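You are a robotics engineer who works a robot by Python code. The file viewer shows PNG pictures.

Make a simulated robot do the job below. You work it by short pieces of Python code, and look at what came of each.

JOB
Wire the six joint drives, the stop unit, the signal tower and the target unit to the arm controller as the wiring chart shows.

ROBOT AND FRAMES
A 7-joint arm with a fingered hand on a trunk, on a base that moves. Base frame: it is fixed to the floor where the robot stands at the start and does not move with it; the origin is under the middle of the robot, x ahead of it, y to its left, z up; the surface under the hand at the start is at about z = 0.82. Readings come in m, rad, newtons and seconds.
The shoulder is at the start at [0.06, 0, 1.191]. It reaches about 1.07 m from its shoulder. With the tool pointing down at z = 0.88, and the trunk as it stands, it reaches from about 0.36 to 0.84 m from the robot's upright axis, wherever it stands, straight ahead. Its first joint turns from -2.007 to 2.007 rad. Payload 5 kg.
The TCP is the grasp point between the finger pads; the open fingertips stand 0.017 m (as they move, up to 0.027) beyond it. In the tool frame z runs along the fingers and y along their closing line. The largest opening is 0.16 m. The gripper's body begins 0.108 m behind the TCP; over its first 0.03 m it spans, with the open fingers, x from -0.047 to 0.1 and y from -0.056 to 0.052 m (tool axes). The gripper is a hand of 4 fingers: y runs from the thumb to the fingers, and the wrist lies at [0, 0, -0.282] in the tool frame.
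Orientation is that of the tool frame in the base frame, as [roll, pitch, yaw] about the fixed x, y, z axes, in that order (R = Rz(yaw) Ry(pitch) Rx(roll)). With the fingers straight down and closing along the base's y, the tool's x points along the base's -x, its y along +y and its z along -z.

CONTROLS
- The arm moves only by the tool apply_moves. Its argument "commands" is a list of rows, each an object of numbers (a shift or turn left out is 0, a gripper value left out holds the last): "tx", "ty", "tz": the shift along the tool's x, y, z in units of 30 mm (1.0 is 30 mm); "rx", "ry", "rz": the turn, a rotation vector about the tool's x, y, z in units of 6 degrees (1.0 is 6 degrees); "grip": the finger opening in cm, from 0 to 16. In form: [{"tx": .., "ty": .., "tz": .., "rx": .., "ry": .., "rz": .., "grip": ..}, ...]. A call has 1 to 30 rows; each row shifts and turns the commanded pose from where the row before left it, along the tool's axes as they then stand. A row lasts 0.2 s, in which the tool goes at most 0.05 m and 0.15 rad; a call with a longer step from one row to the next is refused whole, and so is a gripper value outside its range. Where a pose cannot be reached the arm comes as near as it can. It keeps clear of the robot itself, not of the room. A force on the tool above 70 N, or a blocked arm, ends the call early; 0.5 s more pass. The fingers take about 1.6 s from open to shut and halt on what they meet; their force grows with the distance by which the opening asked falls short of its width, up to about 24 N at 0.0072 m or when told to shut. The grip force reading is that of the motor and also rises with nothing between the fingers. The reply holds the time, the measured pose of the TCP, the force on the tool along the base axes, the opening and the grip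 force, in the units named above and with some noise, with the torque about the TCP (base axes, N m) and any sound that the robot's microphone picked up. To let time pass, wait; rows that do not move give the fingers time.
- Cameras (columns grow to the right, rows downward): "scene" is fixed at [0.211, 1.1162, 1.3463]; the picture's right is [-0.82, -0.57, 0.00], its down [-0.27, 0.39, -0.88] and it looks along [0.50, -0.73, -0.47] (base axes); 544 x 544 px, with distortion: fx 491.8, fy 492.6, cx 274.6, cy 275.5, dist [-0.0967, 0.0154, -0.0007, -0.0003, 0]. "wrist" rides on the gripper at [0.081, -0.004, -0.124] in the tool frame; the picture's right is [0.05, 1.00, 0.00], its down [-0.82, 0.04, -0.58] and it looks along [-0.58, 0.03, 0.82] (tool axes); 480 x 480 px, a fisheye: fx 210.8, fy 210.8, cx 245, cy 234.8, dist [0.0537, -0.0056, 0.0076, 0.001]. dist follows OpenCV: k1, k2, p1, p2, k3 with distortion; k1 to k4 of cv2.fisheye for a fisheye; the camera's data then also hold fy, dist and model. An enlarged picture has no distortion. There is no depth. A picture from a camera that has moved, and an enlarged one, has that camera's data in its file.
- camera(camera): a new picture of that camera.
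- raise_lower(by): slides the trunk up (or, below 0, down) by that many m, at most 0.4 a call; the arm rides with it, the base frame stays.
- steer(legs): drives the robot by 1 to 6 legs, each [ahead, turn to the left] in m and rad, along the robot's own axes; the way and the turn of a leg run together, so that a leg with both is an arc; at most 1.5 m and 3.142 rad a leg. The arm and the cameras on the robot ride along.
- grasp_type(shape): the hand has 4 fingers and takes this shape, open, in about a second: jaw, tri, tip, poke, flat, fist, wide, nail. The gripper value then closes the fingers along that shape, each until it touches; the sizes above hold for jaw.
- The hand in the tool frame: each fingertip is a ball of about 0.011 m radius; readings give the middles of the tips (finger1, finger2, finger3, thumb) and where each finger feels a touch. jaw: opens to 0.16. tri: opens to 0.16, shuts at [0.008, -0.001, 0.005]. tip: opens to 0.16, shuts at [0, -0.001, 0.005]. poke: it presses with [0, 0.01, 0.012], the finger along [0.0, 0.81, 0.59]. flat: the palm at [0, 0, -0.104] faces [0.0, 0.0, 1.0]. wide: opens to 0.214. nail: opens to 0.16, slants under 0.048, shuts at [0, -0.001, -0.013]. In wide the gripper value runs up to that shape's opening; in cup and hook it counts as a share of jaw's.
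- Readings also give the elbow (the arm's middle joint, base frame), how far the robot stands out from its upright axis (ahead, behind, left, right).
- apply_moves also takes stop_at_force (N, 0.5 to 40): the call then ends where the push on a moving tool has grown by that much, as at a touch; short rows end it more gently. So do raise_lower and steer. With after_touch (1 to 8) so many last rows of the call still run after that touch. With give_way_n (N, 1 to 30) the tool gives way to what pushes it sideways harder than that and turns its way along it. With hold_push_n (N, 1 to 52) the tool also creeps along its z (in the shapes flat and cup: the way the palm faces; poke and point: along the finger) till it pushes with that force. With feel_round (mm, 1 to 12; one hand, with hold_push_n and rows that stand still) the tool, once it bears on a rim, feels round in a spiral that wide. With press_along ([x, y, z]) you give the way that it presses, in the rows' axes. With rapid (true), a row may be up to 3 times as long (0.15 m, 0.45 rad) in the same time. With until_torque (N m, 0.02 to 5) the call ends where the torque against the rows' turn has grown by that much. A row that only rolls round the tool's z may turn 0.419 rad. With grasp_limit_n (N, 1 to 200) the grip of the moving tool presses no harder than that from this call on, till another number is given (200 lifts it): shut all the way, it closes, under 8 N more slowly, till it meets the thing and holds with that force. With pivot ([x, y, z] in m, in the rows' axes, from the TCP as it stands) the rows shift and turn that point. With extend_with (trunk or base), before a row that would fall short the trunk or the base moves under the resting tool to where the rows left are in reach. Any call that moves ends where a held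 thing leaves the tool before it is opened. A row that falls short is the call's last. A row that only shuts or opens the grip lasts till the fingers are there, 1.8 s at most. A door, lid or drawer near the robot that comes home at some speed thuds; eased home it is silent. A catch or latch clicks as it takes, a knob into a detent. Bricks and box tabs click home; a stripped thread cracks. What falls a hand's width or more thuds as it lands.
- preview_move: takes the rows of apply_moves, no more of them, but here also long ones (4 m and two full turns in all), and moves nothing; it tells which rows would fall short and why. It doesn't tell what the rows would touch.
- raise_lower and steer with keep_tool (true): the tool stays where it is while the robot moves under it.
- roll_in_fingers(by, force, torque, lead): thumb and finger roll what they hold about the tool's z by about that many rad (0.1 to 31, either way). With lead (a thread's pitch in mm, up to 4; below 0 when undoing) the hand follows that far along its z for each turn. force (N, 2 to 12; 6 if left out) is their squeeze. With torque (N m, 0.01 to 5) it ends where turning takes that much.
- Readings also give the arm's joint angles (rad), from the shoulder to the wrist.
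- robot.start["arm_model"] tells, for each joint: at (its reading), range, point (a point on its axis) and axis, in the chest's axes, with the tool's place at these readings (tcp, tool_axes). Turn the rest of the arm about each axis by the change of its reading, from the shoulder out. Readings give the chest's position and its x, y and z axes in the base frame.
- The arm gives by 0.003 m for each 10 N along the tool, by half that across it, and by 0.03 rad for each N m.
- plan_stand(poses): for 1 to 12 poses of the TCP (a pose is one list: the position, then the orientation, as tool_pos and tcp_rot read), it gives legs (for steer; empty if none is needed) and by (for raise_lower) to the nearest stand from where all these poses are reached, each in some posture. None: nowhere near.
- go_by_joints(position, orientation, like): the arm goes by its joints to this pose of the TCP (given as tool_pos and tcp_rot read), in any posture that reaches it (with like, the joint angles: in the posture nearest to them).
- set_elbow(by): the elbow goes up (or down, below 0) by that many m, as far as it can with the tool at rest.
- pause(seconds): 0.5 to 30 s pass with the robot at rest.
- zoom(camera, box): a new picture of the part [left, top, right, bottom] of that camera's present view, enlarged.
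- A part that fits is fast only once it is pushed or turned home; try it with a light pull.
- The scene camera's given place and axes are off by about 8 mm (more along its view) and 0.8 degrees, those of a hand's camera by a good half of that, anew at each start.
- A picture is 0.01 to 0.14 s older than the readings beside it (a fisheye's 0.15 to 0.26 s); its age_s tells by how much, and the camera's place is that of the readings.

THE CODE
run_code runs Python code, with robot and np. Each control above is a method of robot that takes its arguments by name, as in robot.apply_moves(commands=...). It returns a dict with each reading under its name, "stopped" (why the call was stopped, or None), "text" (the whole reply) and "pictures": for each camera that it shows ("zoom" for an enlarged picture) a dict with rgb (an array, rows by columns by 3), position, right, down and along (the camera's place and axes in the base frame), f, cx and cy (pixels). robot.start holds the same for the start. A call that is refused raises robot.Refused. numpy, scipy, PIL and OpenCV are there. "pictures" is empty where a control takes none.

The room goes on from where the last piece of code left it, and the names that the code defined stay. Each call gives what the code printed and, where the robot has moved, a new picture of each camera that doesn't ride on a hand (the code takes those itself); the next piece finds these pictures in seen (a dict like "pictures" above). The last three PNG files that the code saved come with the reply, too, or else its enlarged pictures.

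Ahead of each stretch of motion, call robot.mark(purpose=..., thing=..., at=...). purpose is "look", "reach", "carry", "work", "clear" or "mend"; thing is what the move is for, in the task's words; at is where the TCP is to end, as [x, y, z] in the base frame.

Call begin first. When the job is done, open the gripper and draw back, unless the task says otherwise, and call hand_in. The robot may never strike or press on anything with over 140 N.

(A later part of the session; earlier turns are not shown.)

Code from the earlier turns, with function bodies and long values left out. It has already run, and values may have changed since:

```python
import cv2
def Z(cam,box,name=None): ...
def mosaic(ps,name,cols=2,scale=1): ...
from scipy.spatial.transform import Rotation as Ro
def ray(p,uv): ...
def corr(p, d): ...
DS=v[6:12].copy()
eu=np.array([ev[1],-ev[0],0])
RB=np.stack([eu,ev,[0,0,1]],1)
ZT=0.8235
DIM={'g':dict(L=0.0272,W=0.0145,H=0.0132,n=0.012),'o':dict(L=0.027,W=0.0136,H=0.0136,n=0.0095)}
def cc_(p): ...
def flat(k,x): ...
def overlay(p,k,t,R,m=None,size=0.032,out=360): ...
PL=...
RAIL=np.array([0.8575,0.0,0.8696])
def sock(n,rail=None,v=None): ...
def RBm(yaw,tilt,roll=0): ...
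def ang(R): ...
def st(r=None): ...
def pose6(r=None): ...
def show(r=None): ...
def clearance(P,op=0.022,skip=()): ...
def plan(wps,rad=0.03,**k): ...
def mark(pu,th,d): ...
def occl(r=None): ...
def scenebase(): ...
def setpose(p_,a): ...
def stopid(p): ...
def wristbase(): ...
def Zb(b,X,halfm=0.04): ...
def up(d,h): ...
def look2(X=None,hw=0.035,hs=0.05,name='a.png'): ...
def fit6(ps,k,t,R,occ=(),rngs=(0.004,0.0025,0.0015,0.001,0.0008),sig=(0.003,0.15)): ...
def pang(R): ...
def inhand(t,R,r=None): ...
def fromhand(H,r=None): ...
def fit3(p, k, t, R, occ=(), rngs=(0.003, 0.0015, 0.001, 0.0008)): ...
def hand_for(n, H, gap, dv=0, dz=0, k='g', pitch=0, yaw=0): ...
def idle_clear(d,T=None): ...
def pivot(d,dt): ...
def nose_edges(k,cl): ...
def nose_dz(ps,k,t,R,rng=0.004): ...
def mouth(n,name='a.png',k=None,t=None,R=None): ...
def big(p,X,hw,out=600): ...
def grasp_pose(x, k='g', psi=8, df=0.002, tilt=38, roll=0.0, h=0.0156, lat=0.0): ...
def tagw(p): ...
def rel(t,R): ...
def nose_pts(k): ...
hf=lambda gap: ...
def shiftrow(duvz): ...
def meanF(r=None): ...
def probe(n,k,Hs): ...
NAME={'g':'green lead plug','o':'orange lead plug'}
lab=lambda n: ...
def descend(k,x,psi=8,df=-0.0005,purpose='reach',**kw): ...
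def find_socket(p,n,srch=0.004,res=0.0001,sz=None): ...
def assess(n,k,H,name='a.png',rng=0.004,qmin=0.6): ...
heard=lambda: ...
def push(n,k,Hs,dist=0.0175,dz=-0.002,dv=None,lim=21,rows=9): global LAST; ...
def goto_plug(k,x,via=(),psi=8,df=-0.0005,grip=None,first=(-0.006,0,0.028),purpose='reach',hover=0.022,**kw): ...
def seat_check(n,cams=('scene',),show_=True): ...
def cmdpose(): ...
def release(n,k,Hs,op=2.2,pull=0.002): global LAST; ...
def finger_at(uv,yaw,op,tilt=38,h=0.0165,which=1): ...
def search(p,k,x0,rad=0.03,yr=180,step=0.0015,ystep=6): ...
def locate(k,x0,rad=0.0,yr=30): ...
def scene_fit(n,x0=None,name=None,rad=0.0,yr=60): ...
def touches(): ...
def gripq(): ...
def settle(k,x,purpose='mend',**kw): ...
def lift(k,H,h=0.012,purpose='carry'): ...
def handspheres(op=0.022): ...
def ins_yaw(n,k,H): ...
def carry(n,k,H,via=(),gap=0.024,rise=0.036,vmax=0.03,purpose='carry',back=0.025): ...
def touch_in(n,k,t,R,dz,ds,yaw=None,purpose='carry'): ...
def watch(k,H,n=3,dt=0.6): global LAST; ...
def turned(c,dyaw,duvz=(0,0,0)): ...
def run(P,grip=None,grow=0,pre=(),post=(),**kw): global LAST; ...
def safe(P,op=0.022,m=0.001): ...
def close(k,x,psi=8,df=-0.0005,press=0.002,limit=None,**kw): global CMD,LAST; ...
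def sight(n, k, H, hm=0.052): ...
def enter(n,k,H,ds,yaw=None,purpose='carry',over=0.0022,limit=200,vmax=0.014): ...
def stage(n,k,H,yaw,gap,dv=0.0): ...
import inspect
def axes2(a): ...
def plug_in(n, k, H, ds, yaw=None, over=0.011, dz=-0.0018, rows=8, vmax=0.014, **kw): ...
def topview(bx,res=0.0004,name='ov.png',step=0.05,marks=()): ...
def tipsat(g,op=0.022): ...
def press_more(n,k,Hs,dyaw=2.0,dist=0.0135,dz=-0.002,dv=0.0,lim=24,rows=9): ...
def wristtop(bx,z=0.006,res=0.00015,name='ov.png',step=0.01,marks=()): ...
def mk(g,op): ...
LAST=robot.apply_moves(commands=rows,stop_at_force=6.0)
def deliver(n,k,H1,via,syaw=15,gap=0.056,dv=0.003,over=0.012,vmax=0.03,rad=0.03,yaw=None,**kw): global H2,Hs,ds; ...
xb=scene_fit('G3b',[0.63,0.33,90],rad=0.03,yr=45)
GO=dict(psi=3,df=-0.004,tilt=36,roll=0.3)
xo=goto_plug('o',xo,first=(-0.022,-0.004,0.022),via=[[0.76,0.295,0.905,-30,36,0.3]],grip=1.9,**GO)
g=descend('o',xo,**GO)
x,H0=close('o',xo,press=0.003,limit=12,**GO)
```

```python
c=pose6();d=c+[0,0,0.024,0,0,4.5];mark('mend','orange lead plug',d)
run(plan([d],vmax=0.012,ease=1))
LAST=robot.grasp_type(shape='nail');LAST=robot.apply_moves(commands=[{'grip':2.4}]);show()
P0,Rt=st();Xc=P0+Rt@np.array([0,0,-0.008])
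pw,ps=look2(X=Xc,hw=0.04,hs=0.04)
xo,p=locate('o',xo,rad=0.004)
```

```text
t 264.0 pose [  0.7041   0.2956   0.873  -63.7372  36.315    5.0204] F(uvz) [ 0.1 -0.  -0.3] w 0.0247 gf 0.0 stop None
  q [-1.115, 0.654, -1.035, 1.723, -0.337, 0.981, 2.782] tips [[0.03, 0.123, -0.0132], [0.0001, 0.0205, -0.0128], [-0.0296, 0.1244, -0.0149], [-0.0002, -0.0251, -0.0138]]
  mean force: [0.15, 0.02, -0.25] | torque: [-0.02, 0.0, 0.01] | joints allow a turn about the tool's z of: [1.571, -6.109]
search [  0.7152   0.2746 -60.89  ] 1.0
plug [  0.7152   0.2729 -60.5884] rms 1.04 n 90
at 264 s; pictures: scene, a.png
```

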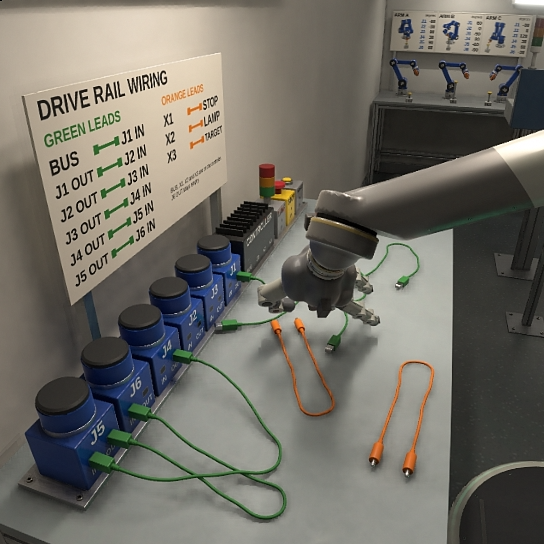

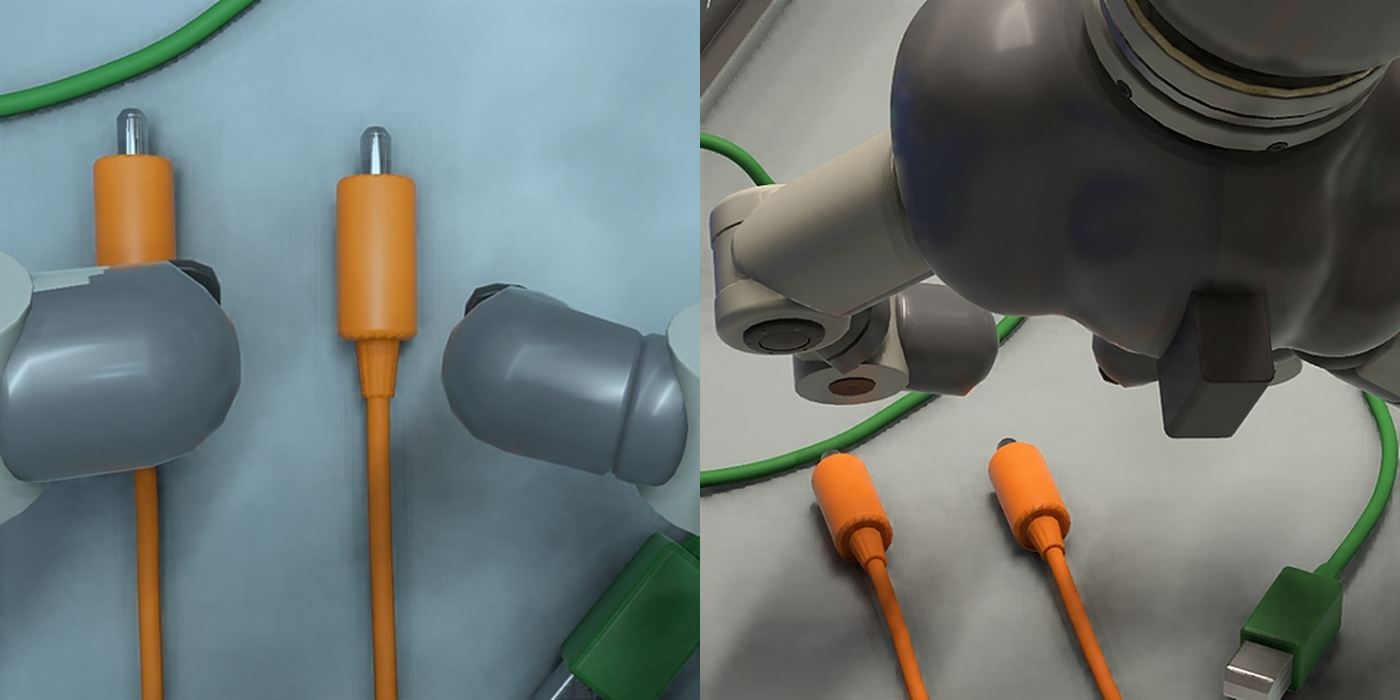

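```python
def nail_pose(x,psi=0,sb=0.025,tilt=36,roll=5.5,h=0.0148,lat=0.0):
    u,v,yaw=x;a=np.radians(yaw);ex=np.array([np.cos(a),np.sin(a),0]);ey=np.array([-np.sin(a),np.cos(a),0])
    Rh=RB.T@RBm(yaw-psi,tilt,roll);C=Rh@np.array([0,-0.0018,-0.0133]);Th=Rh@np.array([0,-0.021,-0.0138])
    p=np.array([u,v,0.0])-ex*sb+ey*lat-C;p[2]=ZT+h-Th[2];return np.r_[p,yaw-psi,tilt,roll]
def tips_now():
    P0,Rt=st();return (np.array([RB.T@(P0+Rt@np.array(t)) for t in LAST['fingertips']])-[0,0,ZT]).round(4)
xo,p=locate('o',PL['O1a'],rad=0.004);g=nail_pose(xo);print(g)
P=np.r_[plan([up(g,0.026),up(g,0.006)],rad=0.012,vmax=0.011,ease=1),[up(g,h) for h in np.arange(0.0045,-0.0041,-0.0012)]]
mark('reach','orange lead plug',g);run(P,grip=2.0,stop_at_force=3.0);show();print('dz',(pose6()[2]-g[2])*1e3,tips_now())
xo,p=locate('o',xo);rel(*flat('o',xo))
look2(X=flat('o',xo)[0]-flat('o',xo)[1][:,0]*0.02,hw=0.04,hs=0.05);
```

```text
search [  0.7563   0.2892 -53.4274] 0.53
plug [  0.7548   0.2904 -58.5871] rms 1.00 n 64
[  0.7452   0.3047   0.8211 -58.5871  36.       5.5   ]
t 266.7 pose [  0.7405   0.304    0.8461 -59.2617  35.6322   5.1573] F(uvz) [-1.2  0.2  1.8] w 0.0203 gf 0.0 stop stopped in row 6: the force on the tool changed by as much as was asked; the commanded pose now lies on the row's line, as far along as the tool got
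  q [-1.012, 0.71, -0.953, 1.66, -0.274, 0.906, 2.726] tips [[0.0294, 0.125, -0.0155], [0.0002, 0.0205, -0.0119], [-0.0304, 0.1235, -0.0135], [-0.0005, -0.022, -0.0133]]
  torque: [-0.13, 0.2, -0.05] | touch: [-, -, [-0.0359, 0.1234, -0.0058], -] | joints allow a turn about the tool's z of: [1.396, -6.109] | stopped in row 6: the force on the tool changed by as much as was asked; the commanded pose now lies on the row's line, as far along as the tool got
dz 25.015141765652228 [[0.6388 0.2263 0.0451]
 [0.7187 0.299  0.0346]
 [0.6186 0.2695 0.0089]
 [0.7543 0.3218 0.0391]]
plug [  0.7555   0.2908 -58.8337] rms 1.38 n 90
  finger [-26.1 -27.2  27.6] thumb [-27.1  15.1  32.1] psi 0.4
at 267 s; pictures: scene, a.png
```

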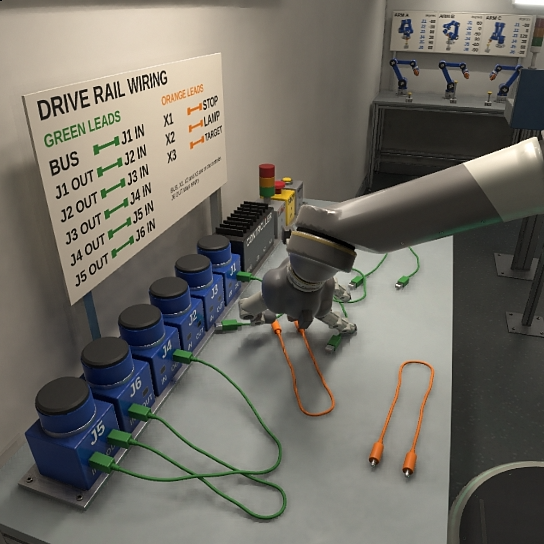

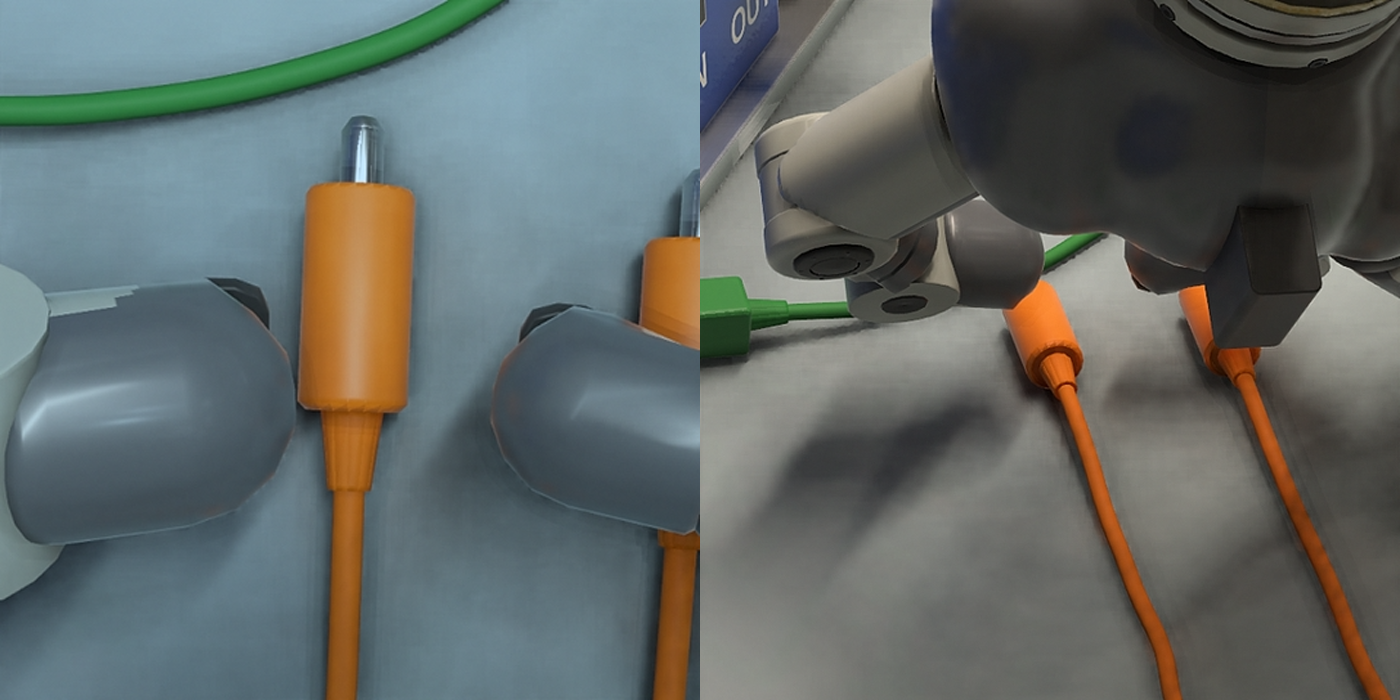

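```python
GN=dict(psi=0,sb=0.025,tilt=36,roll=-5.5)
g=nail_pose(xo,**GN);print(g,(RB.T@RBm(*g[3:])@np.array([-0.03,0.124,-0.014])+g[:3])[2]-ZT)
P=np.r_[plan([up(g,0.02),up(g,0.006)],rad=0.008,vmax=0.008,ease=1),[up(g,h) for h in np.arange(0.0045,-0.0041,-0.0012)]]
mark('mend','orange lead plug',g);run(P,stop_at_force=3.0);show();print('dz',(pose6()[2]-g[2])*1e3,tips_now())
xo,p=locate('o',xo);rel(*flat('o',xo))
look2(X=flat('o',xo)[0]-flat('o',xo)[1][:,0]*0.02,hw=0.04,hs=0.05);
```

```text
[  0.7442   0.304    0.8251 -58.8337  36.      -5.5   ] 0.011306316435908959
t 269.7 pose [  0.7439   0.3029   0.8278 -58.9386  36.2155  -5.2589] F(uvz) [-0.1 -0.2  1.3] w 0.0202 gf 0.1 stop stopped in row 12: the force on the tool changed by as much as was asked; the commanded pose now lies on the row's line, as far along as the tool got
  q [-0.934, 0.82, -0.901, 1.511, -0.328, 1.112, 2.578] tips [[0.0294, 0.125, -0.0155], [0.0002, 0.0205, -0.0119], [-0.0297, 0.1244, -0.014], [-0.0005, -0.022, -0.0133]]
  torque: [-0.03, -0.01, -0.04] | touch: [-, [-0.006, 0.0366, -0.0084], -, -] | joints allow a turn about the tool's z of: [1.571, -5.934] | stopped in row 12: the force on the tool changed by as much as was asked; the commanded pose now lies on the row's line, as far along as the tool got
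dz 2.689620159802786 [[0.6471 0.2276 0.0496]
 [0.7236 0.2987 0.0199]
 [0.6207 0.2663 0.0136]
 [0.7592 0.3218 0.0168]]
plug [  0.7549   0.2899 -59.6422] rms 1.22 n 90
  finger [-23.4 -22.5  12.9] thumb [-25.3  19.8   9.7] psi -0.7
at 270 s; pictures: scene, a.png
```

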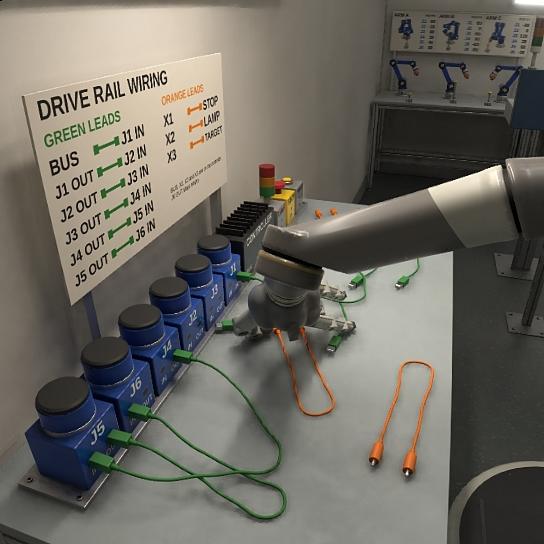

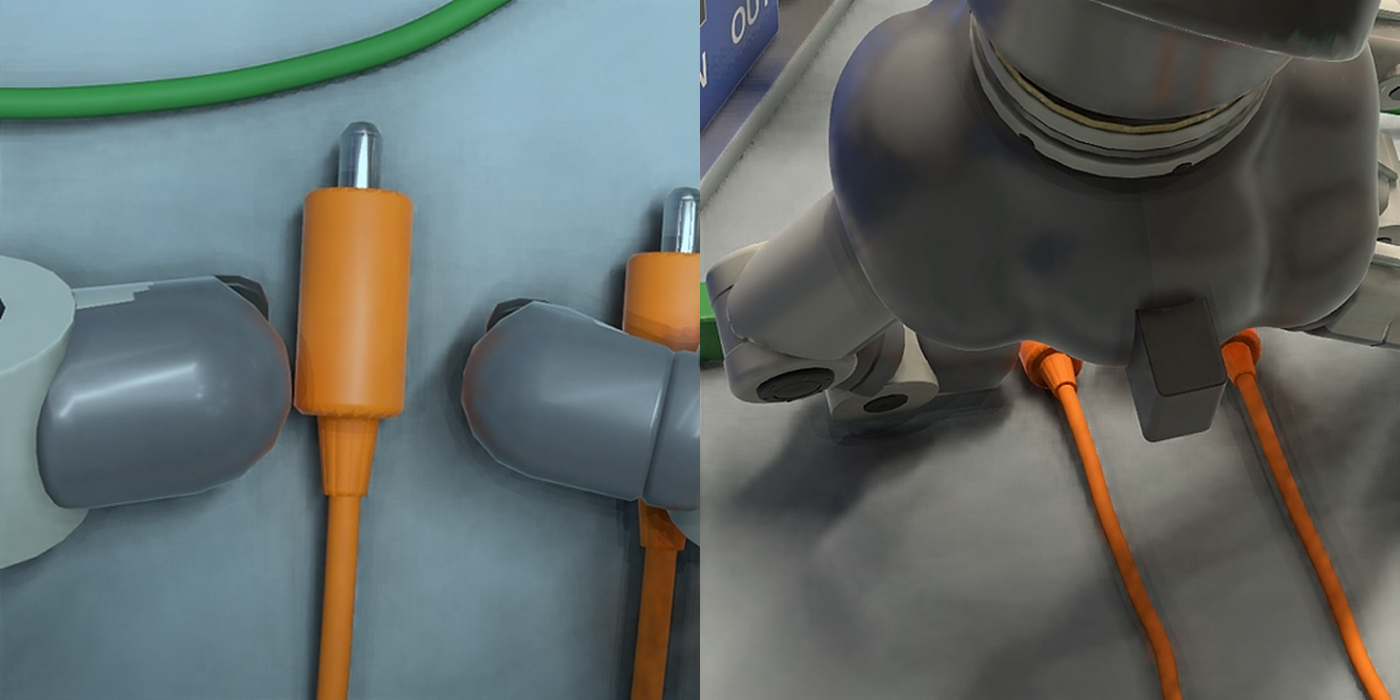

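```python
ex,ey=axes2(xo[2]);dxy=ey*0.0022-ex*0.0005
LAST=robot.apply_moves(commands=[shiftrow([dxy[0],dxy[1],-0.002]),shiftrow([0,0,-0.002]),{'grip':0}],grasp_limit_n=12);show();print(tips_now())
xo,p=locate('o',xo);t,R=flat('o',xo);rel(t,R);H0=inhand(t,R)
look2(X=t-R[:,0]*0.02,hw=0.04,hs=0.05);
```

```text
t 272.0 pose [  0.7463   0.3031   0.8255 -58.8429  36.1365  -5.7756] F(uvz) [-2.3  0.6  7.1] w 0.0059 gf 11.3 stop None
  q [-0.925, 0.831, -0.894, 1.492, -0.33, 1.133, 2.564] tips [[0.0301, 0.113, -0.0062], [-0.0004, 0.0126, -0.0119], [-0.0296, 0.1198, -0.0099], [-0.0002, -0.017, -0.0132]]
  torque: [-0.43, 0.64, -0.18] | touch: [-, [-0.0018, 0.0064, -0.0028], [-0.0354, 0.1189, -0.0028], [-0.0016, -0.0081, -0.0029]] | joints allow a turn about the tool's z of: [1.571, -5.934]
[[0.6627 0.2285 0.0401]
 [0.7326 0.3034 0.0167]
 [0.6281 0.2664 0.0087]
 [0.7575 0.3192 0.0149]]
plug [  0.7553   0.2892 -58.7598] rms 1.42 n 55
  finger [-24.  -12.1   9.7] thumb [-24.5  17.5   7.8] psi 0.1
at 272 s; pictures: scene, a.png
```

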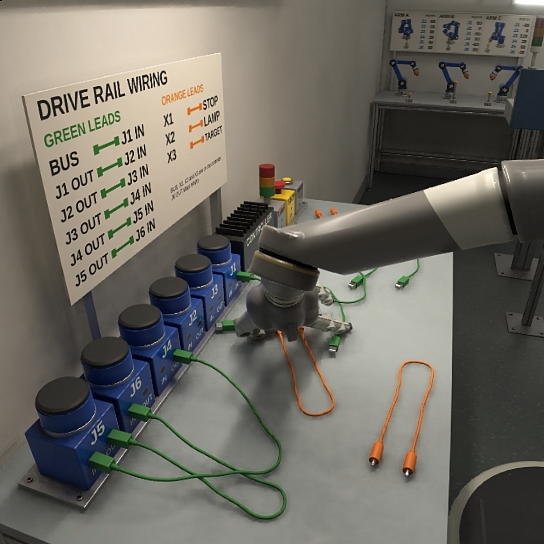

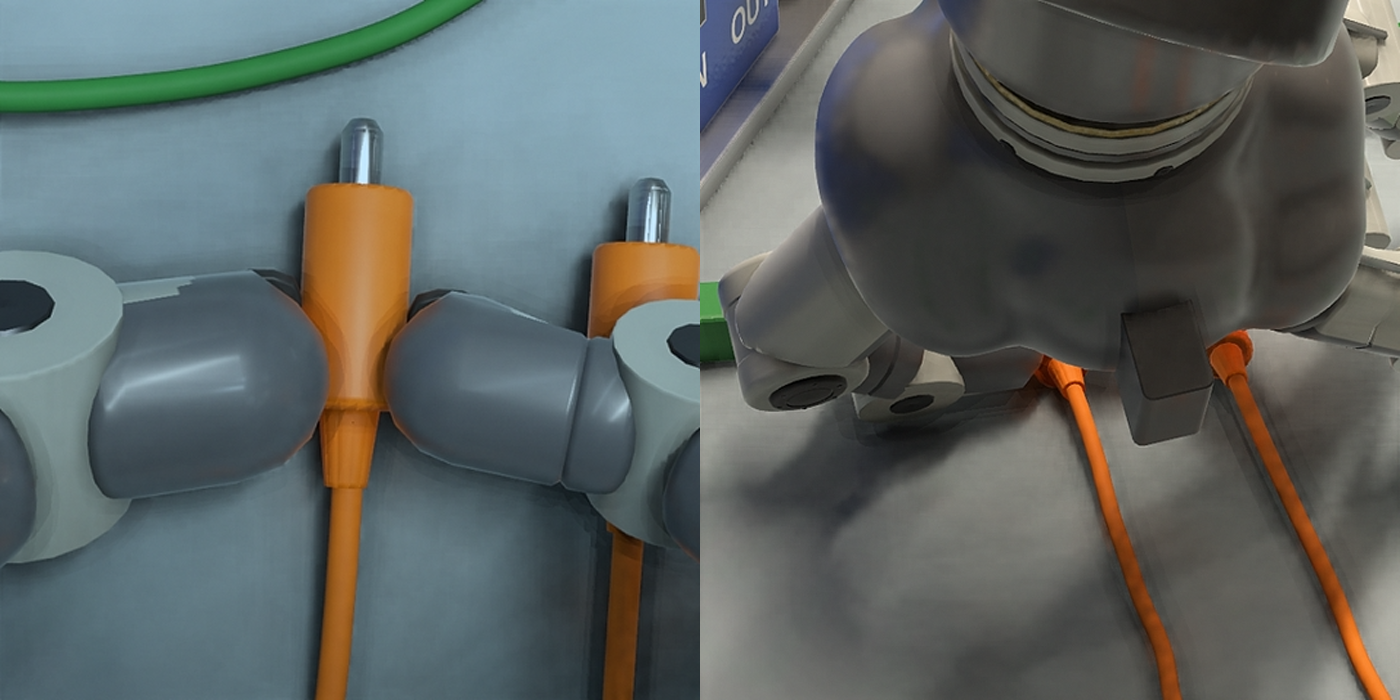

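```python
H1,pb=lift('o',H0,h=0.022);print(LAST['text']);print(tips_now())
t,R=fromhand(H1)
look2(X=t-R[:,0]*0.02,hw=0.04,hs=0.05);
```

```text
normals down: finger 50 thumb 37 w 0.0045 gf 5.4
  finger [-23.9 -12.3   9.4] thumb [-24.3  16.4   7.8] psi 0.4
clock: 273.4
tool_pos: [0.6245, 0.5047, 0.8487]
tcp_rot: [3.03, -0.628, -0.672]
contact_force: [0.9, -0.3, -0.1]
torque: [-0.03, 0.01, 0.01]
gripper_width: 0.0045
grip_force: 5.4
shape: nail
fingertips: [[0.03, 0.0942, 0.0054], [-0.0003, 0.0129, -0.0114], [-0.0296, 0.108, -0.0008], [0.0, -0.0158, -0.0129]]
touch: [-, [-0.0021, 0.006, -0.0027], -, [-0.0007, -0.0077, -0.003]]
joint angles: [-0.944, 0.796, -0.916, 1.494, -0.347, 1.157, 2.55]
elbow: [0.1574, 0.5164, 1.1955]
joints allow a turn about the tool's z of: [1.571, -5.934]
trunk travel left (down, up): [-0.552, 0.438]
robot x, y, heading: [-0.0147, 0.224, 0.336]
stands out: [0.767, 0.302, 0.345, 0.345]
chest position: [-0.0129, 0.2224, 0.9415]
chest axes: [[0.9448, 0.3277, -0.0002], [-0.3277, 0.9448, -0.0002], [0.0001, 0.0003, 1.0]]
[[0.6778 0.2333 0.0511]
 [0.729  0.3043 0.0394]
 [0.6369 0.2691 0.0223]
 [0.7533 0.3197 0.0382]]
at 273 s; pictures: scene, a.png
```

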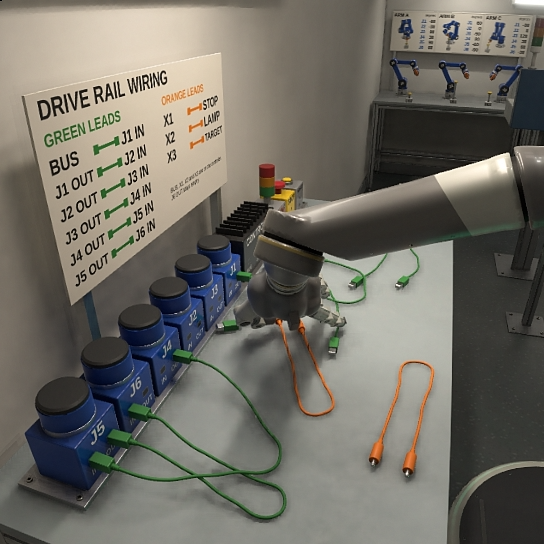

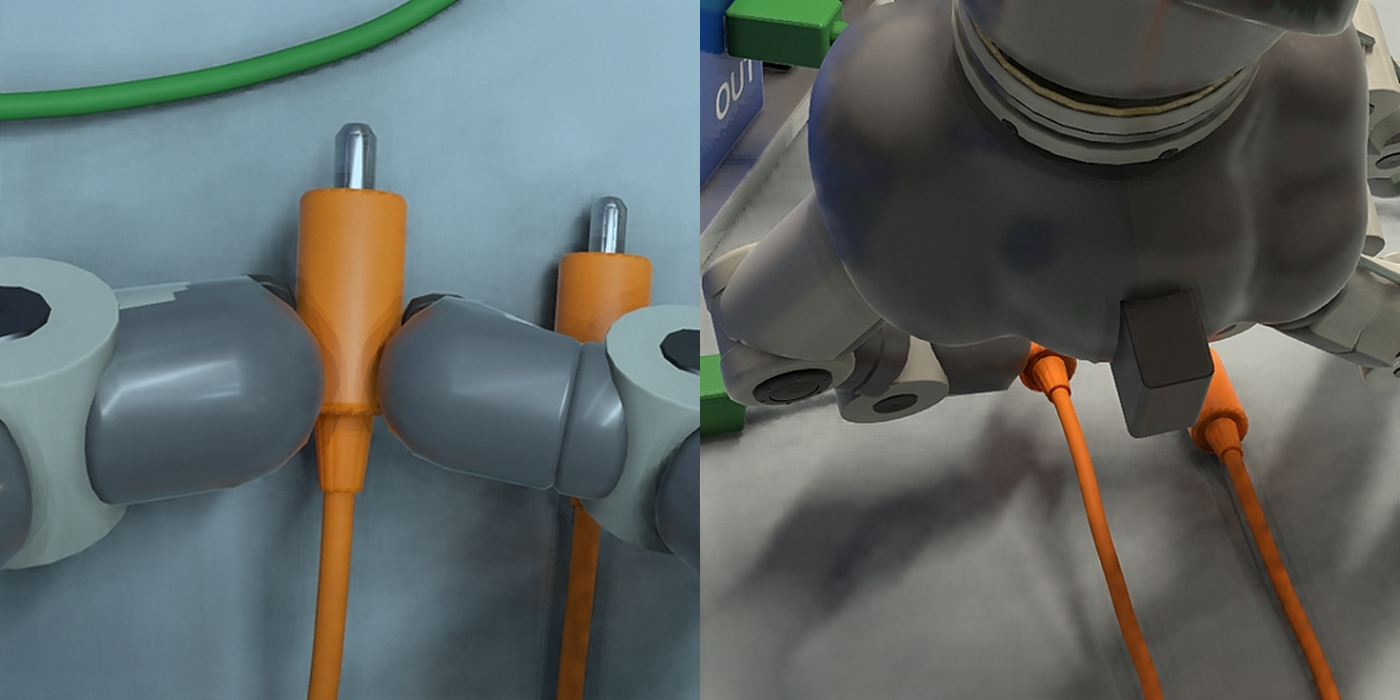

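```python
_hs_tip=handspheres
def handspheres(op=0.022):
    if LAST.get('shape','tip')!='nail' and 'shape: nail' not in LAST['text']: return _hs_tip(op)
    S=[]
    def chain(pts,rs):
        for a,b,ra,rb in zip(pts[:-1],pts[1:],rs[:-1],rs[1:]):
            for t in np.linspace(0,1,4): S.append(np.r_[np.array(a)*(1-t)+np.array(b)*t,ra*(1-t)+rb*t])
    for x in(-.03,.03):
        chain([(x,.035,-.115),(x,.085,-.075),(x,.112,-.042),(x,.125,-.015)] if op>0.012 else [(x,.035,-.115),(x,.07,-.063),(x,.088,-.025),(x,.094,.005)],[.015,.014,.013,.011])
    for s in(-1,1): chain([(0,s*.035,-.115),(0,s*(.064+op/2),-.046),(0,s*(.038+op/2),-.022),(0,s*(.012+op/2),-.013)],[.016,.017,.015,.0125])
    S+=[[0,0,-.15,.058],[0,0,-.22,.045],[0,0,-.282,.055],[.085,-.004,-.128,.022]]
    return np.array(S)
def hand_o(n,H,gap,roll,dv=0,dz=0,pitch=0,yaw=0):
    Rp=RB@Ro.from_euler('ZYX',[yaw-np.degrees(RAIL[1]),-pitch,0],degrees=True).as_matrix();tp=sock(n)+RB@[0,dv,dz]-Rp[:,0]*gap
    for i in range(3):
        a=ang(Rp@H[1].T);Rp=Rp@Ro.from_euler('x',roll-a[2],degrees=True).as_matrix()
    Rt=Rp@H[1].T;return np.r_[RB.T@(tp-Rt@H[0]),ang(Rt)]
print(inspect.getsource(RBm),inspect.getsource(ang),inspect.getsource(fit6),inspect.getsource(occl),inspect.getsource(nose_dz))
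for n in('X3','X2','X1','LAMP','STOP','TGT'):
    for ro in(-45,-55):
        d=hand_o(n,H1,0,ro);X=RB.T@RBm(*d[3:])@np.array([0.03,0.094,0.0054])+d[:3]
        print(n,ro,d.round(3),'i1',X.round(4),clearance([d],0.005))
Z('scene',[215,160,315,260],'a.png');
```

```text
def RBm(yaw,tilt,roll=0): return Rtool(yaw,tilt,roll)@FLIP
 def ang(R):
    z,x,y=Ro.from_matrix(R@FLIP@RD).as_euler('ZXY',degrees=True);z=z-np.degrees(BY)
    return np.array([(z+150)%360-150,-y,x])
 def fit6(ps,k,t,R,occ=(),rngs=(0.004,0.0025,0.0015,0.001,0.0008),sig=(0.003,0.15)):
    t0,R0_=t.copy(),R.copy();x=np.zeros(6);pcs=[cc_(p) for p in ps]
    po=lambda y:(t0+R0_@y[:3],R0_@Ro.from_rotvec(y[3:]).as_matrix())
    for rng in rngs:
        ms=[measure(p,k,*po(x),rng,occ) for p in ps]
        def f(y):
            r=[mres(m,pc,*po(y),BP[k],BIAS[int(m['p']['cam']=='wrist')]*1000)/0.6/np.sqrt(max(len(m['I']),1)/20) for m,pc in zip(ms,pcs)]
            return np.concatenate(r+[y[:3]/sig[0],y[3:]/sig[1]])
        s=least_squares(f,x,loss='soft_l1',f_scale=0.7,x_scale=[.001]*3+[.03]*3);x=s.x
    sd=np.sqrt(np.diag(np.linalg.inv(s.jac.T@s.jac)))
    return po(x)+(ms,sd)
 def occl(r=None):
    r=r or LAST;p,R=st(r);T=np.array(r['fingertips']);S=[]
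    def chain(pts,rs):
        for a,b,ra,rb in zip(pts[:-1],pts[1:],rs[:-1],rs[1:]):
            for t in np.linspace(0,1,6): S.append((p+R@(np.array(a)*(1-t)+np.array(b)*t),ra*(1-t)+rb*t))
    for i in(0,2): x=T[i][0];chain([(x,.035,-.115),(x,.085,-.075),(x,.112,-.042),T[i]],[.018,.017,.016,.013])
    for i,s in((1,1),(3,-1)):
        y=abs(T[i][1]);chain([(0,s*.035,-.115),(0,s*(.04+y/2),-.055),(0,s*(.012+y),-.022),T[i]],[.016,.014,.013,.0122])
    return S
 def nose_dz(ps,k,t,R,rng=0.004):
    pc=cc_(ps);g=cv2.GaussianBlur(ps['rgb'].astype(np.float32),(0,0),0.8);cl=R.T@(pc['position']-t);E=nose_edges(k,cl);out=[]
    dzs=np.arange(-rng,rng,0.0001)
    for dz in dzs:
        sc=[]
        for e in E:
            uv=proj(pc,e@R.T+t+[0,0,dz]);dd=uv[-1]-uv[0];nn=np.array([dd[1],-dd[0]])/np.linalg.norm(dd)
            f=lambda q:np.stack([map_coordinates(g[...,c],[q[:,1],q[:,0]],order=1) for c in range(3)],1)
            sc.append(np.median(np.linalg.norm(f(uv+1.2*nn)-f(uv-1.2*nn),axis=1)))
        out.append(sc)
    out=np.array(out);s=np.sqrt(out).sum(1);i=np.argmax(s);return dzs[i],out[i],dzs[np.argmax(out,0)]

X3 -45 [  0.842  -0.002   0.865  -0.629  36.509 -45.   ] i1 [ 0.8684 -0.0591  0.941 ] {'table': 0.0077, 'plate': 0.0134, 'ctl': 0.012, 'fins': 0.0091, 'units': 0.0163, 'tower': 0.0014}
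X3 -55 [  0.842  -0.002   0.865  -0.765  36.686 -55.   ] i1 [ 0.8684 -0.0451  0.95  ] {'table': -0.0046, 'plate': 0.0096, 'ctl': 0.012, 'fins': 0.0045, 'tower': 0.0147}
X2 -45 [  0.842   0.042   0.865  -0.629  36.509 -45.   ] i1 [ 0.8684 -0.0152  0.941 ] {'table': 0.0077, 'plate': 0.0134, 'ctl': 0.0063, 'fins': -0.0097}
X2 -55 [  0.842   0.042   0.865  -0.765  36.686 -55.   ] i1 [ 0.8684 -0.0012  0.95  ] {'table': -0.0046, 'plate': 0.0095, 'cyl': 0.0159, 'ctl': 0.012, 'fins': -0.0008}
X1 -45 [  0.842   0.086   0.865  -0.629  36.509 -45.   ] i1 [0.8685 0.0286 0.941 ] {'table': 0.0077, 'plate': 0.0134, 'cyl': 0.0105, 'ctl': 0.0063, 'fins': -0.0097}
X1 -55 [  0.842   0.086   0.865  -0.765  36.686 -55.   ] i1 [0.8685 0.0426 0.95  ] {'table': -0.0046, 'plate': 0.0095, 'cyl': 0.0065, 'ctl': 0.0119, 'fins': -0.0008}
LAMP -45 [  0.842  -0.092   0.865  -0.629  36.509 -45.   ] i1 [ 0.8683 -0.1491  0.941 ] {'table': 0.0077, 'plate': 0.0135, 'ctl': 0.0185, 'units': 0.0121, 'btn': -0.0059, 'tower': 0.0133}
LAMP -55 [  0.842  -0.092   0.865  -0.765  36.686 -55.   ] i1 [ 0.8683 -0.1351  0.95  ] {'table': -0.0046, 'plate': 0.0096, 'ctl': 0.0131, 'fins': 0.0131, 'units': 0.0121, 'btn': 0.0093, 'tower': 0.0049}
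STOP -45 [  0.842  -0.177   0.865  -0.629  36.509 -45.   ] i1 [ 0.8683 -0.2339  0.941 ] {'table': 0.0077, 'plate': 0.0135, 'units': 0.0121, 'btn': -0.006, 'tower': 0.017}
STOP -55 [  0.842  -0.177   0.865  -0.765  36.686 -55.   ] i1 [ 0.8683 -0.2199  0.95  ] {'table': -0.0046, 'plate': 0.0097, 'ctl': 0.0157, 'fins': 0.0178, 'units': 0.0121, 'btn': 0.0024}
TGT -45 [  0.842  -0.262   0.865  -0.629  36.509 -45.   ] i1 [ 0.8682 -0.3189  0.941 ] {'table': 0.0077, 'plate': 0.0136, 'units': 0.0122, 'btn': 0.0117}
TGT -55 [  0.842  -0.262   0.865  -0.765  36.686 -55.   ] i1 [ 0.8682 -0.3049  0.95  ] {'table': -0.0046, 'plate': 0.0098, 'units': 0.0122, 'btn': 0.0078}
at 273 s; pictures: a.png
```

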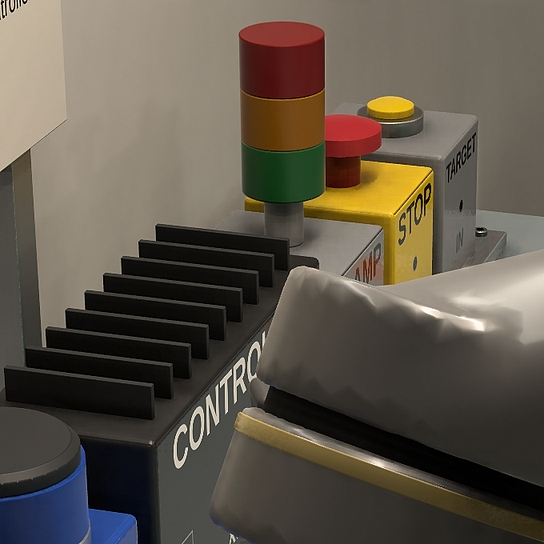

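```python
p=corr(Z('scene',[215,160,315,260]),DS);pc=cc_(p) if False else p
def hit(px,axis,val):
    d=RB.T@ray(p,np.array(px,float))[0];o=RB.T@np.array(p['position']);return o+d*(val-o[axis])/d[axis]
U=RAIL[0]
for nm,px in dict(ctlL=(157,447),ctlR=(318,262),lampL=(343,277),lampR=(384,228),stopL=(397,222),stopR=(434,172),tgtL=(444,160),tgtR=(479,118)).items(): print(nm,hit(px,0,U).round(4))
zc=hit((157,447),0,U)[2];zl=hit((384,228),0,U)[2];zs=hit((397,222),0,U)[2];zt=hit((444,160),0,U)[2]
for b_,t_ in(((153,418),(153,388)),((171,398),(171,369)),((273,287),(273,257)),((288,270),(288,240))):
    q=hit(b_,2,zc);print('fin',q.round(4),'top',hit(t_,1,q[1]).round(4))
q=hit((284,240),2,zl);print('tower',q.round(4),hit((284,193),1,q[1]).round(4),hit((326,193),1,q[1]).round(4),hit((282,34),1,q[1]).round(4))
q=hit((340,181),2,zs);print('stop',q.round(4),hit((340,128),1,q[1]).round(4),hit((382,130),1,q[1]).round(4))
q=hit((391,125),2,zt);print('tgt',q.round(4),hit((391,104),1,q[1]).round(4),hit((424,120),1,q[1]).round(4))
```

```text
ctlL [0.8587 0.1686 0.9208]
ctlR [ 0.8587 -0.0248  0.9219]
lampL [ 0.8587 -0.0605  0.9016]
lampR [ 0.8587 -0.124   0.9019]
stopL [ 0.8587 -0.1454  0.8973]
stopR [ 0.8587 -0.2096  0.9005]
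tgtL [ 0.8587 -0.2279  0.9006]
tgtR [ 0.8587 -0.2955  0.901 ]
fin [0.8694 0.1449 0.9208] top [0.8689 0.1449 0.9332]
fin [0.8694 0.1256 0.9208] top [0.869  0.1256 0.933 ]
fin [0.8688 0.0057 0.9208] top [0.8686 0.0057 0.9343]
fin [ 0.8689 -0.0147  0.9208] top [ 0.8687 -0.0147  0.9344]
tower [ 0.8982 -0.0956  0.9019] [ 0.8979 -0.0956  0.9246] [ 0.8777 -0.0956  0.9267] [ 0.8978 -0.0956  0.9984]
stop [ 0.9017 -0.1923  0.8973] [ 0.9016 -0.1923  0.9243] [ 0.8803 -0.1923  0.9253]
tgt [ 0.8995 -0.2726  0.9006] [ 0.8995 -0.2726  0.9117] [ 0.8818 -0.2726  0.9049]
at 273 s; pictures: 968_zoom.png
```

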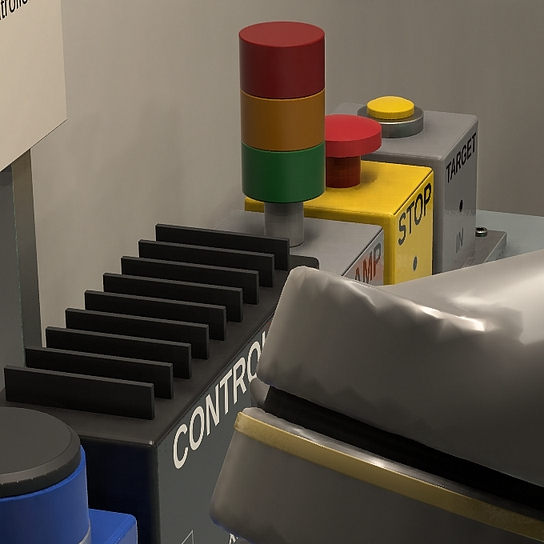

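```python
def boxes():
    u=RAIL[0]
    return {'table':([.44,-.37,.7],[1.05,.9,ZT]),'plate':([u-.008,-.32,.8],[.95,.73,ZT+.011]),'drives':([u,.19,.8],[.94,.707,.908]),'cyl':([u+.005,.195,.8],[.94,.70,.955]),
     'ctl':([u,-.030,.8],[.95,.171,.922]),'fins':([u+.01,-.018,.8],[.95,.148,.934]),'units':([u,-.30,.8],[.94,-.057,.903]),'stopbtn':([.877,-.199,.8],[.92,-.155,.929]),'tgtbtn':([.880,-.281,.8],[.917,-.243,.914]),
     'tower':([.878,-.113,.8],[.92,-.072,1.0]),'chart':([.955,-.1,.8],[1.0,.75,1.35])}
n='X3';RO=-45;d=hand_o(n,H1,0.028,RO);c=pose6();print(d,clearance([hand_o(n,H1,0,RO)],0.005))
P=safe(plan([c+[0,-0.01,0.075,3,0,0],[0.755,0.12,0.935,-25,36,-22],up(d,0.035)+[-0.008,0.01,0,0,0,3],d],rad=0.04,vmax=0.03,wmax=0.11),0.005)
mark('carry','orange lead plug to X3',d);run(P,post=[{'tx':0}]*2,grasp_limit_n=200);show();print(tips_now())
t,R=fromhand(H1);look2(X=0.5*(t+sock(n))-eu*0.01,hw=0.05,hs=0.05);
```

```text
[  0.8137  -0.0019   0.865   -0.6287  36.5088 -45.    ] {'table': 0.0077, 'plate': 0.0134, 'ctl': 0.012, 'tower': 0.0054}
rows 17 {'table': 0.0077}
t 277.6 pose [  0.8152  -0.002    0.8662  -0.741   36.8463 -44.8643] F(uvz) [0.4 0.2 1. ] w 0.0034 gf 10.9 stop None
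  q [-0.553, 0.735, -0.956, 1.798, -0.553, 0.115, 1.815] tips [[0.03, 0.0942, 0.0054], [-0.0003, 0.0129, -0.0114], [-0.0305, 0.0942, 0.0051], [0.0, -0.0158, -0.0129]]
  mean force: [0.32, 0.0, -0.07] | torque: [-0.03, -0.02, -0.01] | touch: [-, [-0.0015, 0.0066, -0.0018], -, [-0.0013, -0.0078, -0.0009]] | joints allow a turn about the tool's z of: [2.967, -5.411]
[[ 0.8417 -0.0595  0.1229]
 [ 0.8081 -0.0048  0.0622]
 [ 0.7928 -0.0843  0.0974]
 [ 0.8077  0.0166  0.043 ]]
at 278 s; pictures: scene, a.png
```

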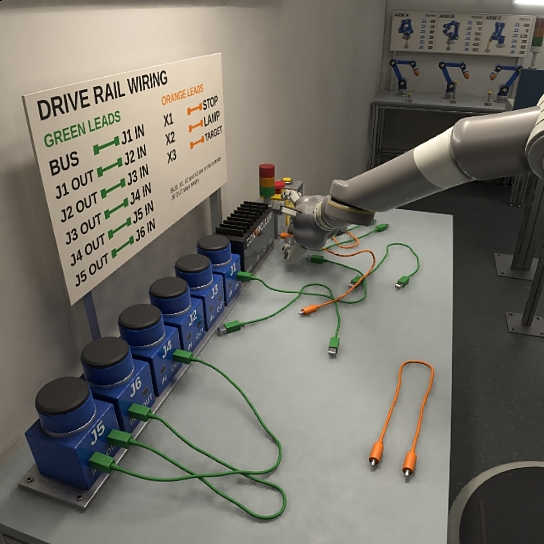

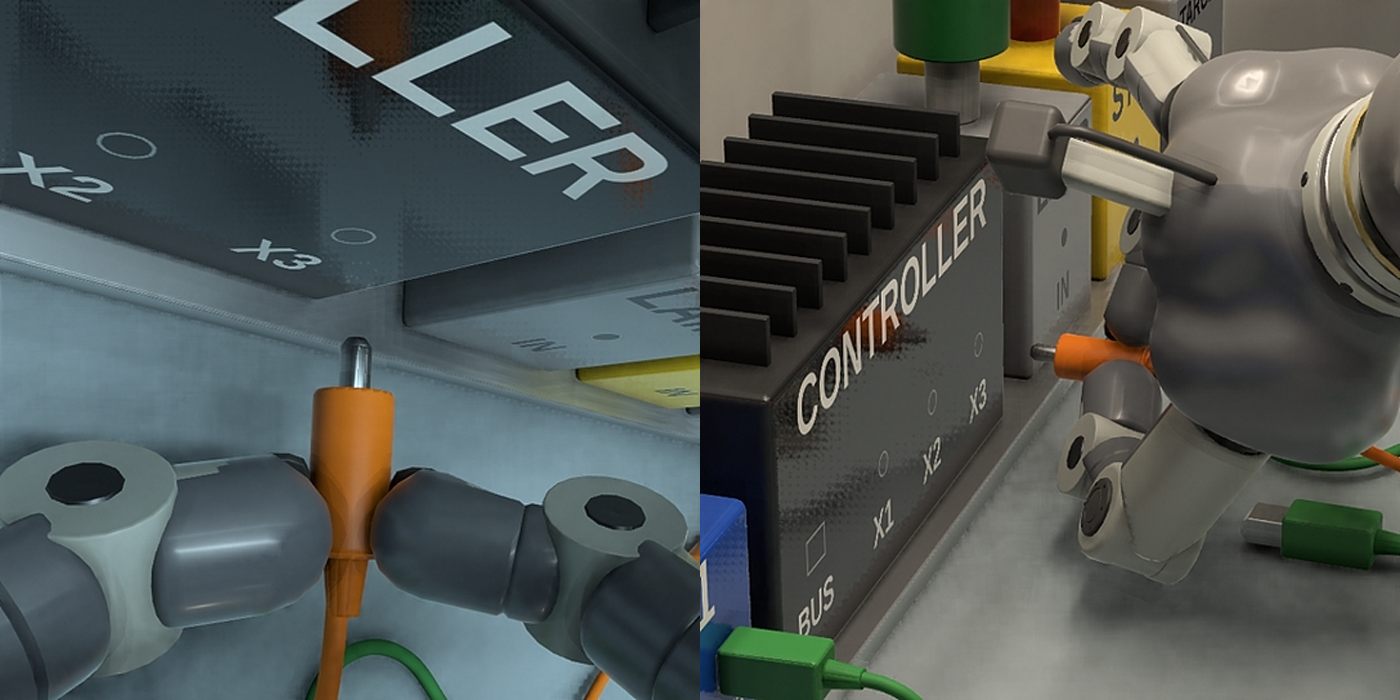

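```python
def aim(n,k,H,name='a.png',sig=(0.0012,0.05)):
    # plug and socket in both cameras; each camera's own offset is taken from where it sees the socket
    t,R=fromhand(H);wb=wristbase();sb=scenebase();S=sock(n);ps=[];ims=[];off=[]
    for b,hs in((wb,0.036),(sb,0.036)):
        p=Zb(b,0.5*(t-R[:,0]*0.014+S),hs);o=find_socket(p,n,0.004,res=0.0002,sz=0.006);pc=cc_(p)
        r=ray(pc,o['uv'])[0];r=r/np.linalg.norm(r);e=S-pc['position'];e=e-r*(e@r)      # shift of the camera that puts its ray through the socket
        if o['q']>0.5: p=dict(p);p['position']=np.array(p['position'])+e
        off.append((round(o['q'],2),(RB.T@e*1e3).round(1)));ps.append(p);ims.append(cv2.resize(o['im'],None,fx=3,fy=3))
    t2,R2,ms,sd=fit6(ps,k,t,R,occl(),rngs=(0.003,0.002,0.001,0.0008),sig=sig)
    L=DIM[k]['n'];tip=RB.T@(t2+R2[:,0]*L-S)
    print('socket',off,'\n tip',(tip*1e3).round(1),'moved',(RB.T@(t2-t)*1e3).round(1),'ang',pang(R2).round(1),'was',pang(R).round(1),'sd',(sd[:3]*1e3).round(1),np.degrees(sd[3:]).round(1),[len(m['I']) for m in ms])
    mosaic([overlay(p,k,t2,R2,m,size=0.036,out=560) for p,m in zip(ps,ms)]+ims,name,cols=2)
    return inhand(t2,R2),tip
H2,tip=aim('X3','o',H1)
```

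```text
socket [(0.86, array([-0.6, -0.2, -0.1])), (0.82, array([-0.1, -0.1,  0.1]))] 
 tip [-16.5  -3.1  -1. ] moved [ 0.5 -3.1 -2.5] ang [  0.7   1.3 -39.6] was [  0.1   0.2 -39.1] sd [0.2 0.1 0.3] [1.6 1.9 0.5] [55, 45]
at 278 s; pictures: a.png
```

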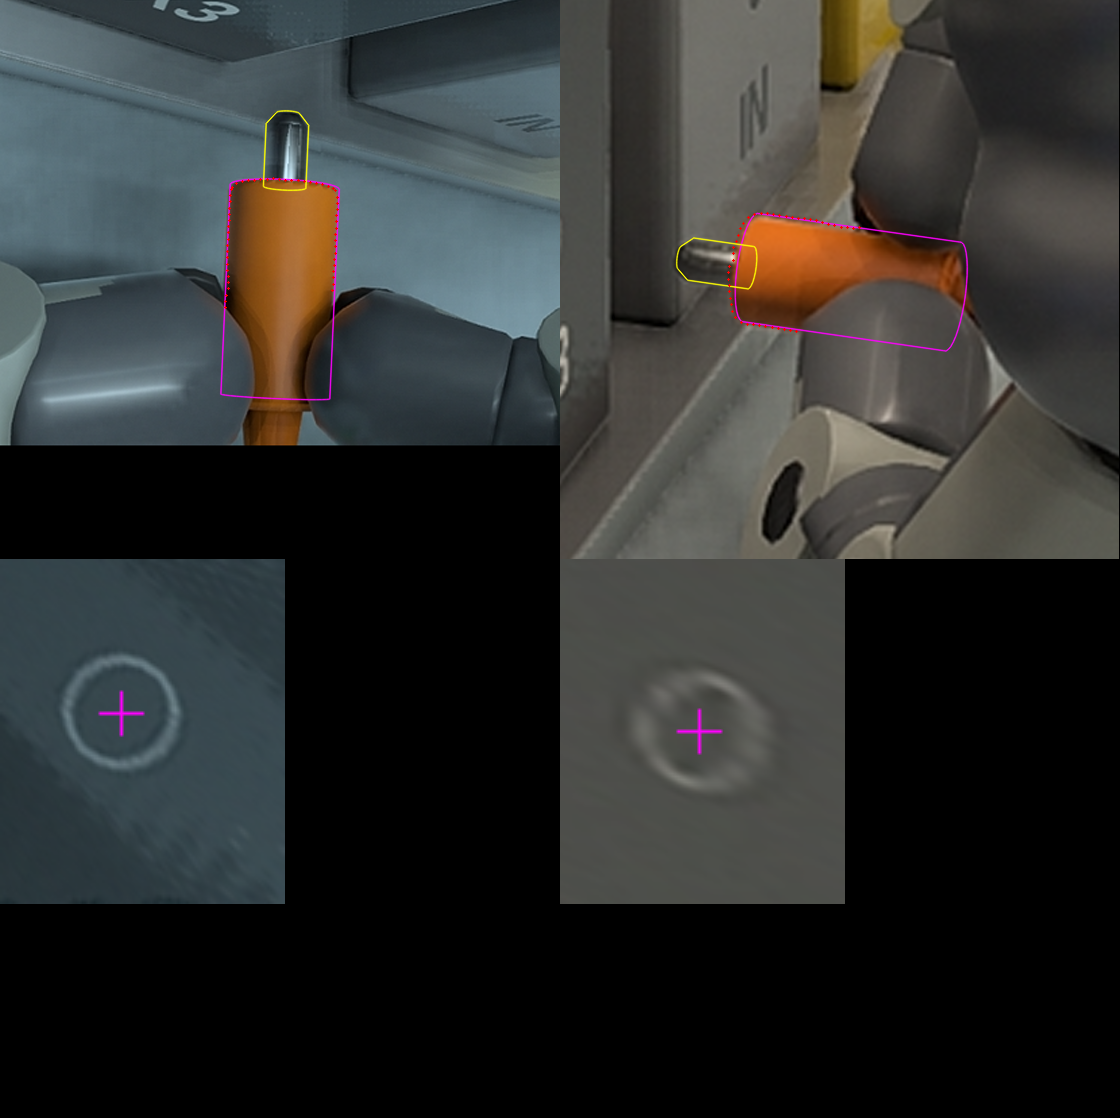

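```python
def advance(n,k,corr_,dist,lim=4.0,purpose='carry'):
    # dist: pin tip to face
    g=np.r_[np.linspace(0,dist-0.003,max(2,int((dist-0.003)/0.0045)+2)),np.arange(dist-0.0015,dist+0.0075,0.0012)];du=np.diff(g)
    rows=[shiftrow([x_,corr_[0]/2 if i<2 else 0,corr_[1]/2 if i<2 else 0]) for i,x_ in enumerate(du)]
    global LAST
    pv=robot.preview_move(commands=rows)['text'];assert 'every row is in reach' in pv,pv
    u0=pose6()[0];mark(purpose,NAME[k]+' to '+lab(n),pose6()+[dist,corr_[0],corr_[1],0,0,0]);LAST=robot.apply_moves(commands=rows,stop_at_force=lim)
    print('went %.1f mm'%((pose6()[0]-u0)*1e3));show()
advance('X3','o',(0.002,0.0002),0.0168)
look2(X=sock('X3')-eu*0.008,hw=0.018,hs=0.018);
```

```text
went 20.7 mm
t 280.1 pose [  0.8359  -0.0009   0.8653  -1.2214  37.2028 -44.7298] F(uvz) [ 0.  -1.   1.3] w 0.003 gf 23.1 stop stopped in row 10: the force on the tool changed by as much as was asked; the commanded pose now lies on the row's line, as far along as the tool got
  q [-0.504, 0.756, -0.906, 1.726, -0.548, 0.159, 1.787] tips [[0.03, 0.0942, 0.0054], [-0.0003, 0.0129, -0.0114], [-0.0295, 0.0947, 0.0044], [0.0, -0.0158, -0.0129]]
  torque: [-0.04, -0.04, -0.03] | touch: [-, [0.0, 0.0059, -0.0024], -, [-0.0025, -0.0076, -0.002]] | joints allow a turn about the tool's z of: [2.967, -5.236] | stopped in row 10: the force on the tool changed by as much as was asked; the commanded pose now lies on the row's line, as far along as the tool got
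at 280 s; pictures: scene, a.png
```

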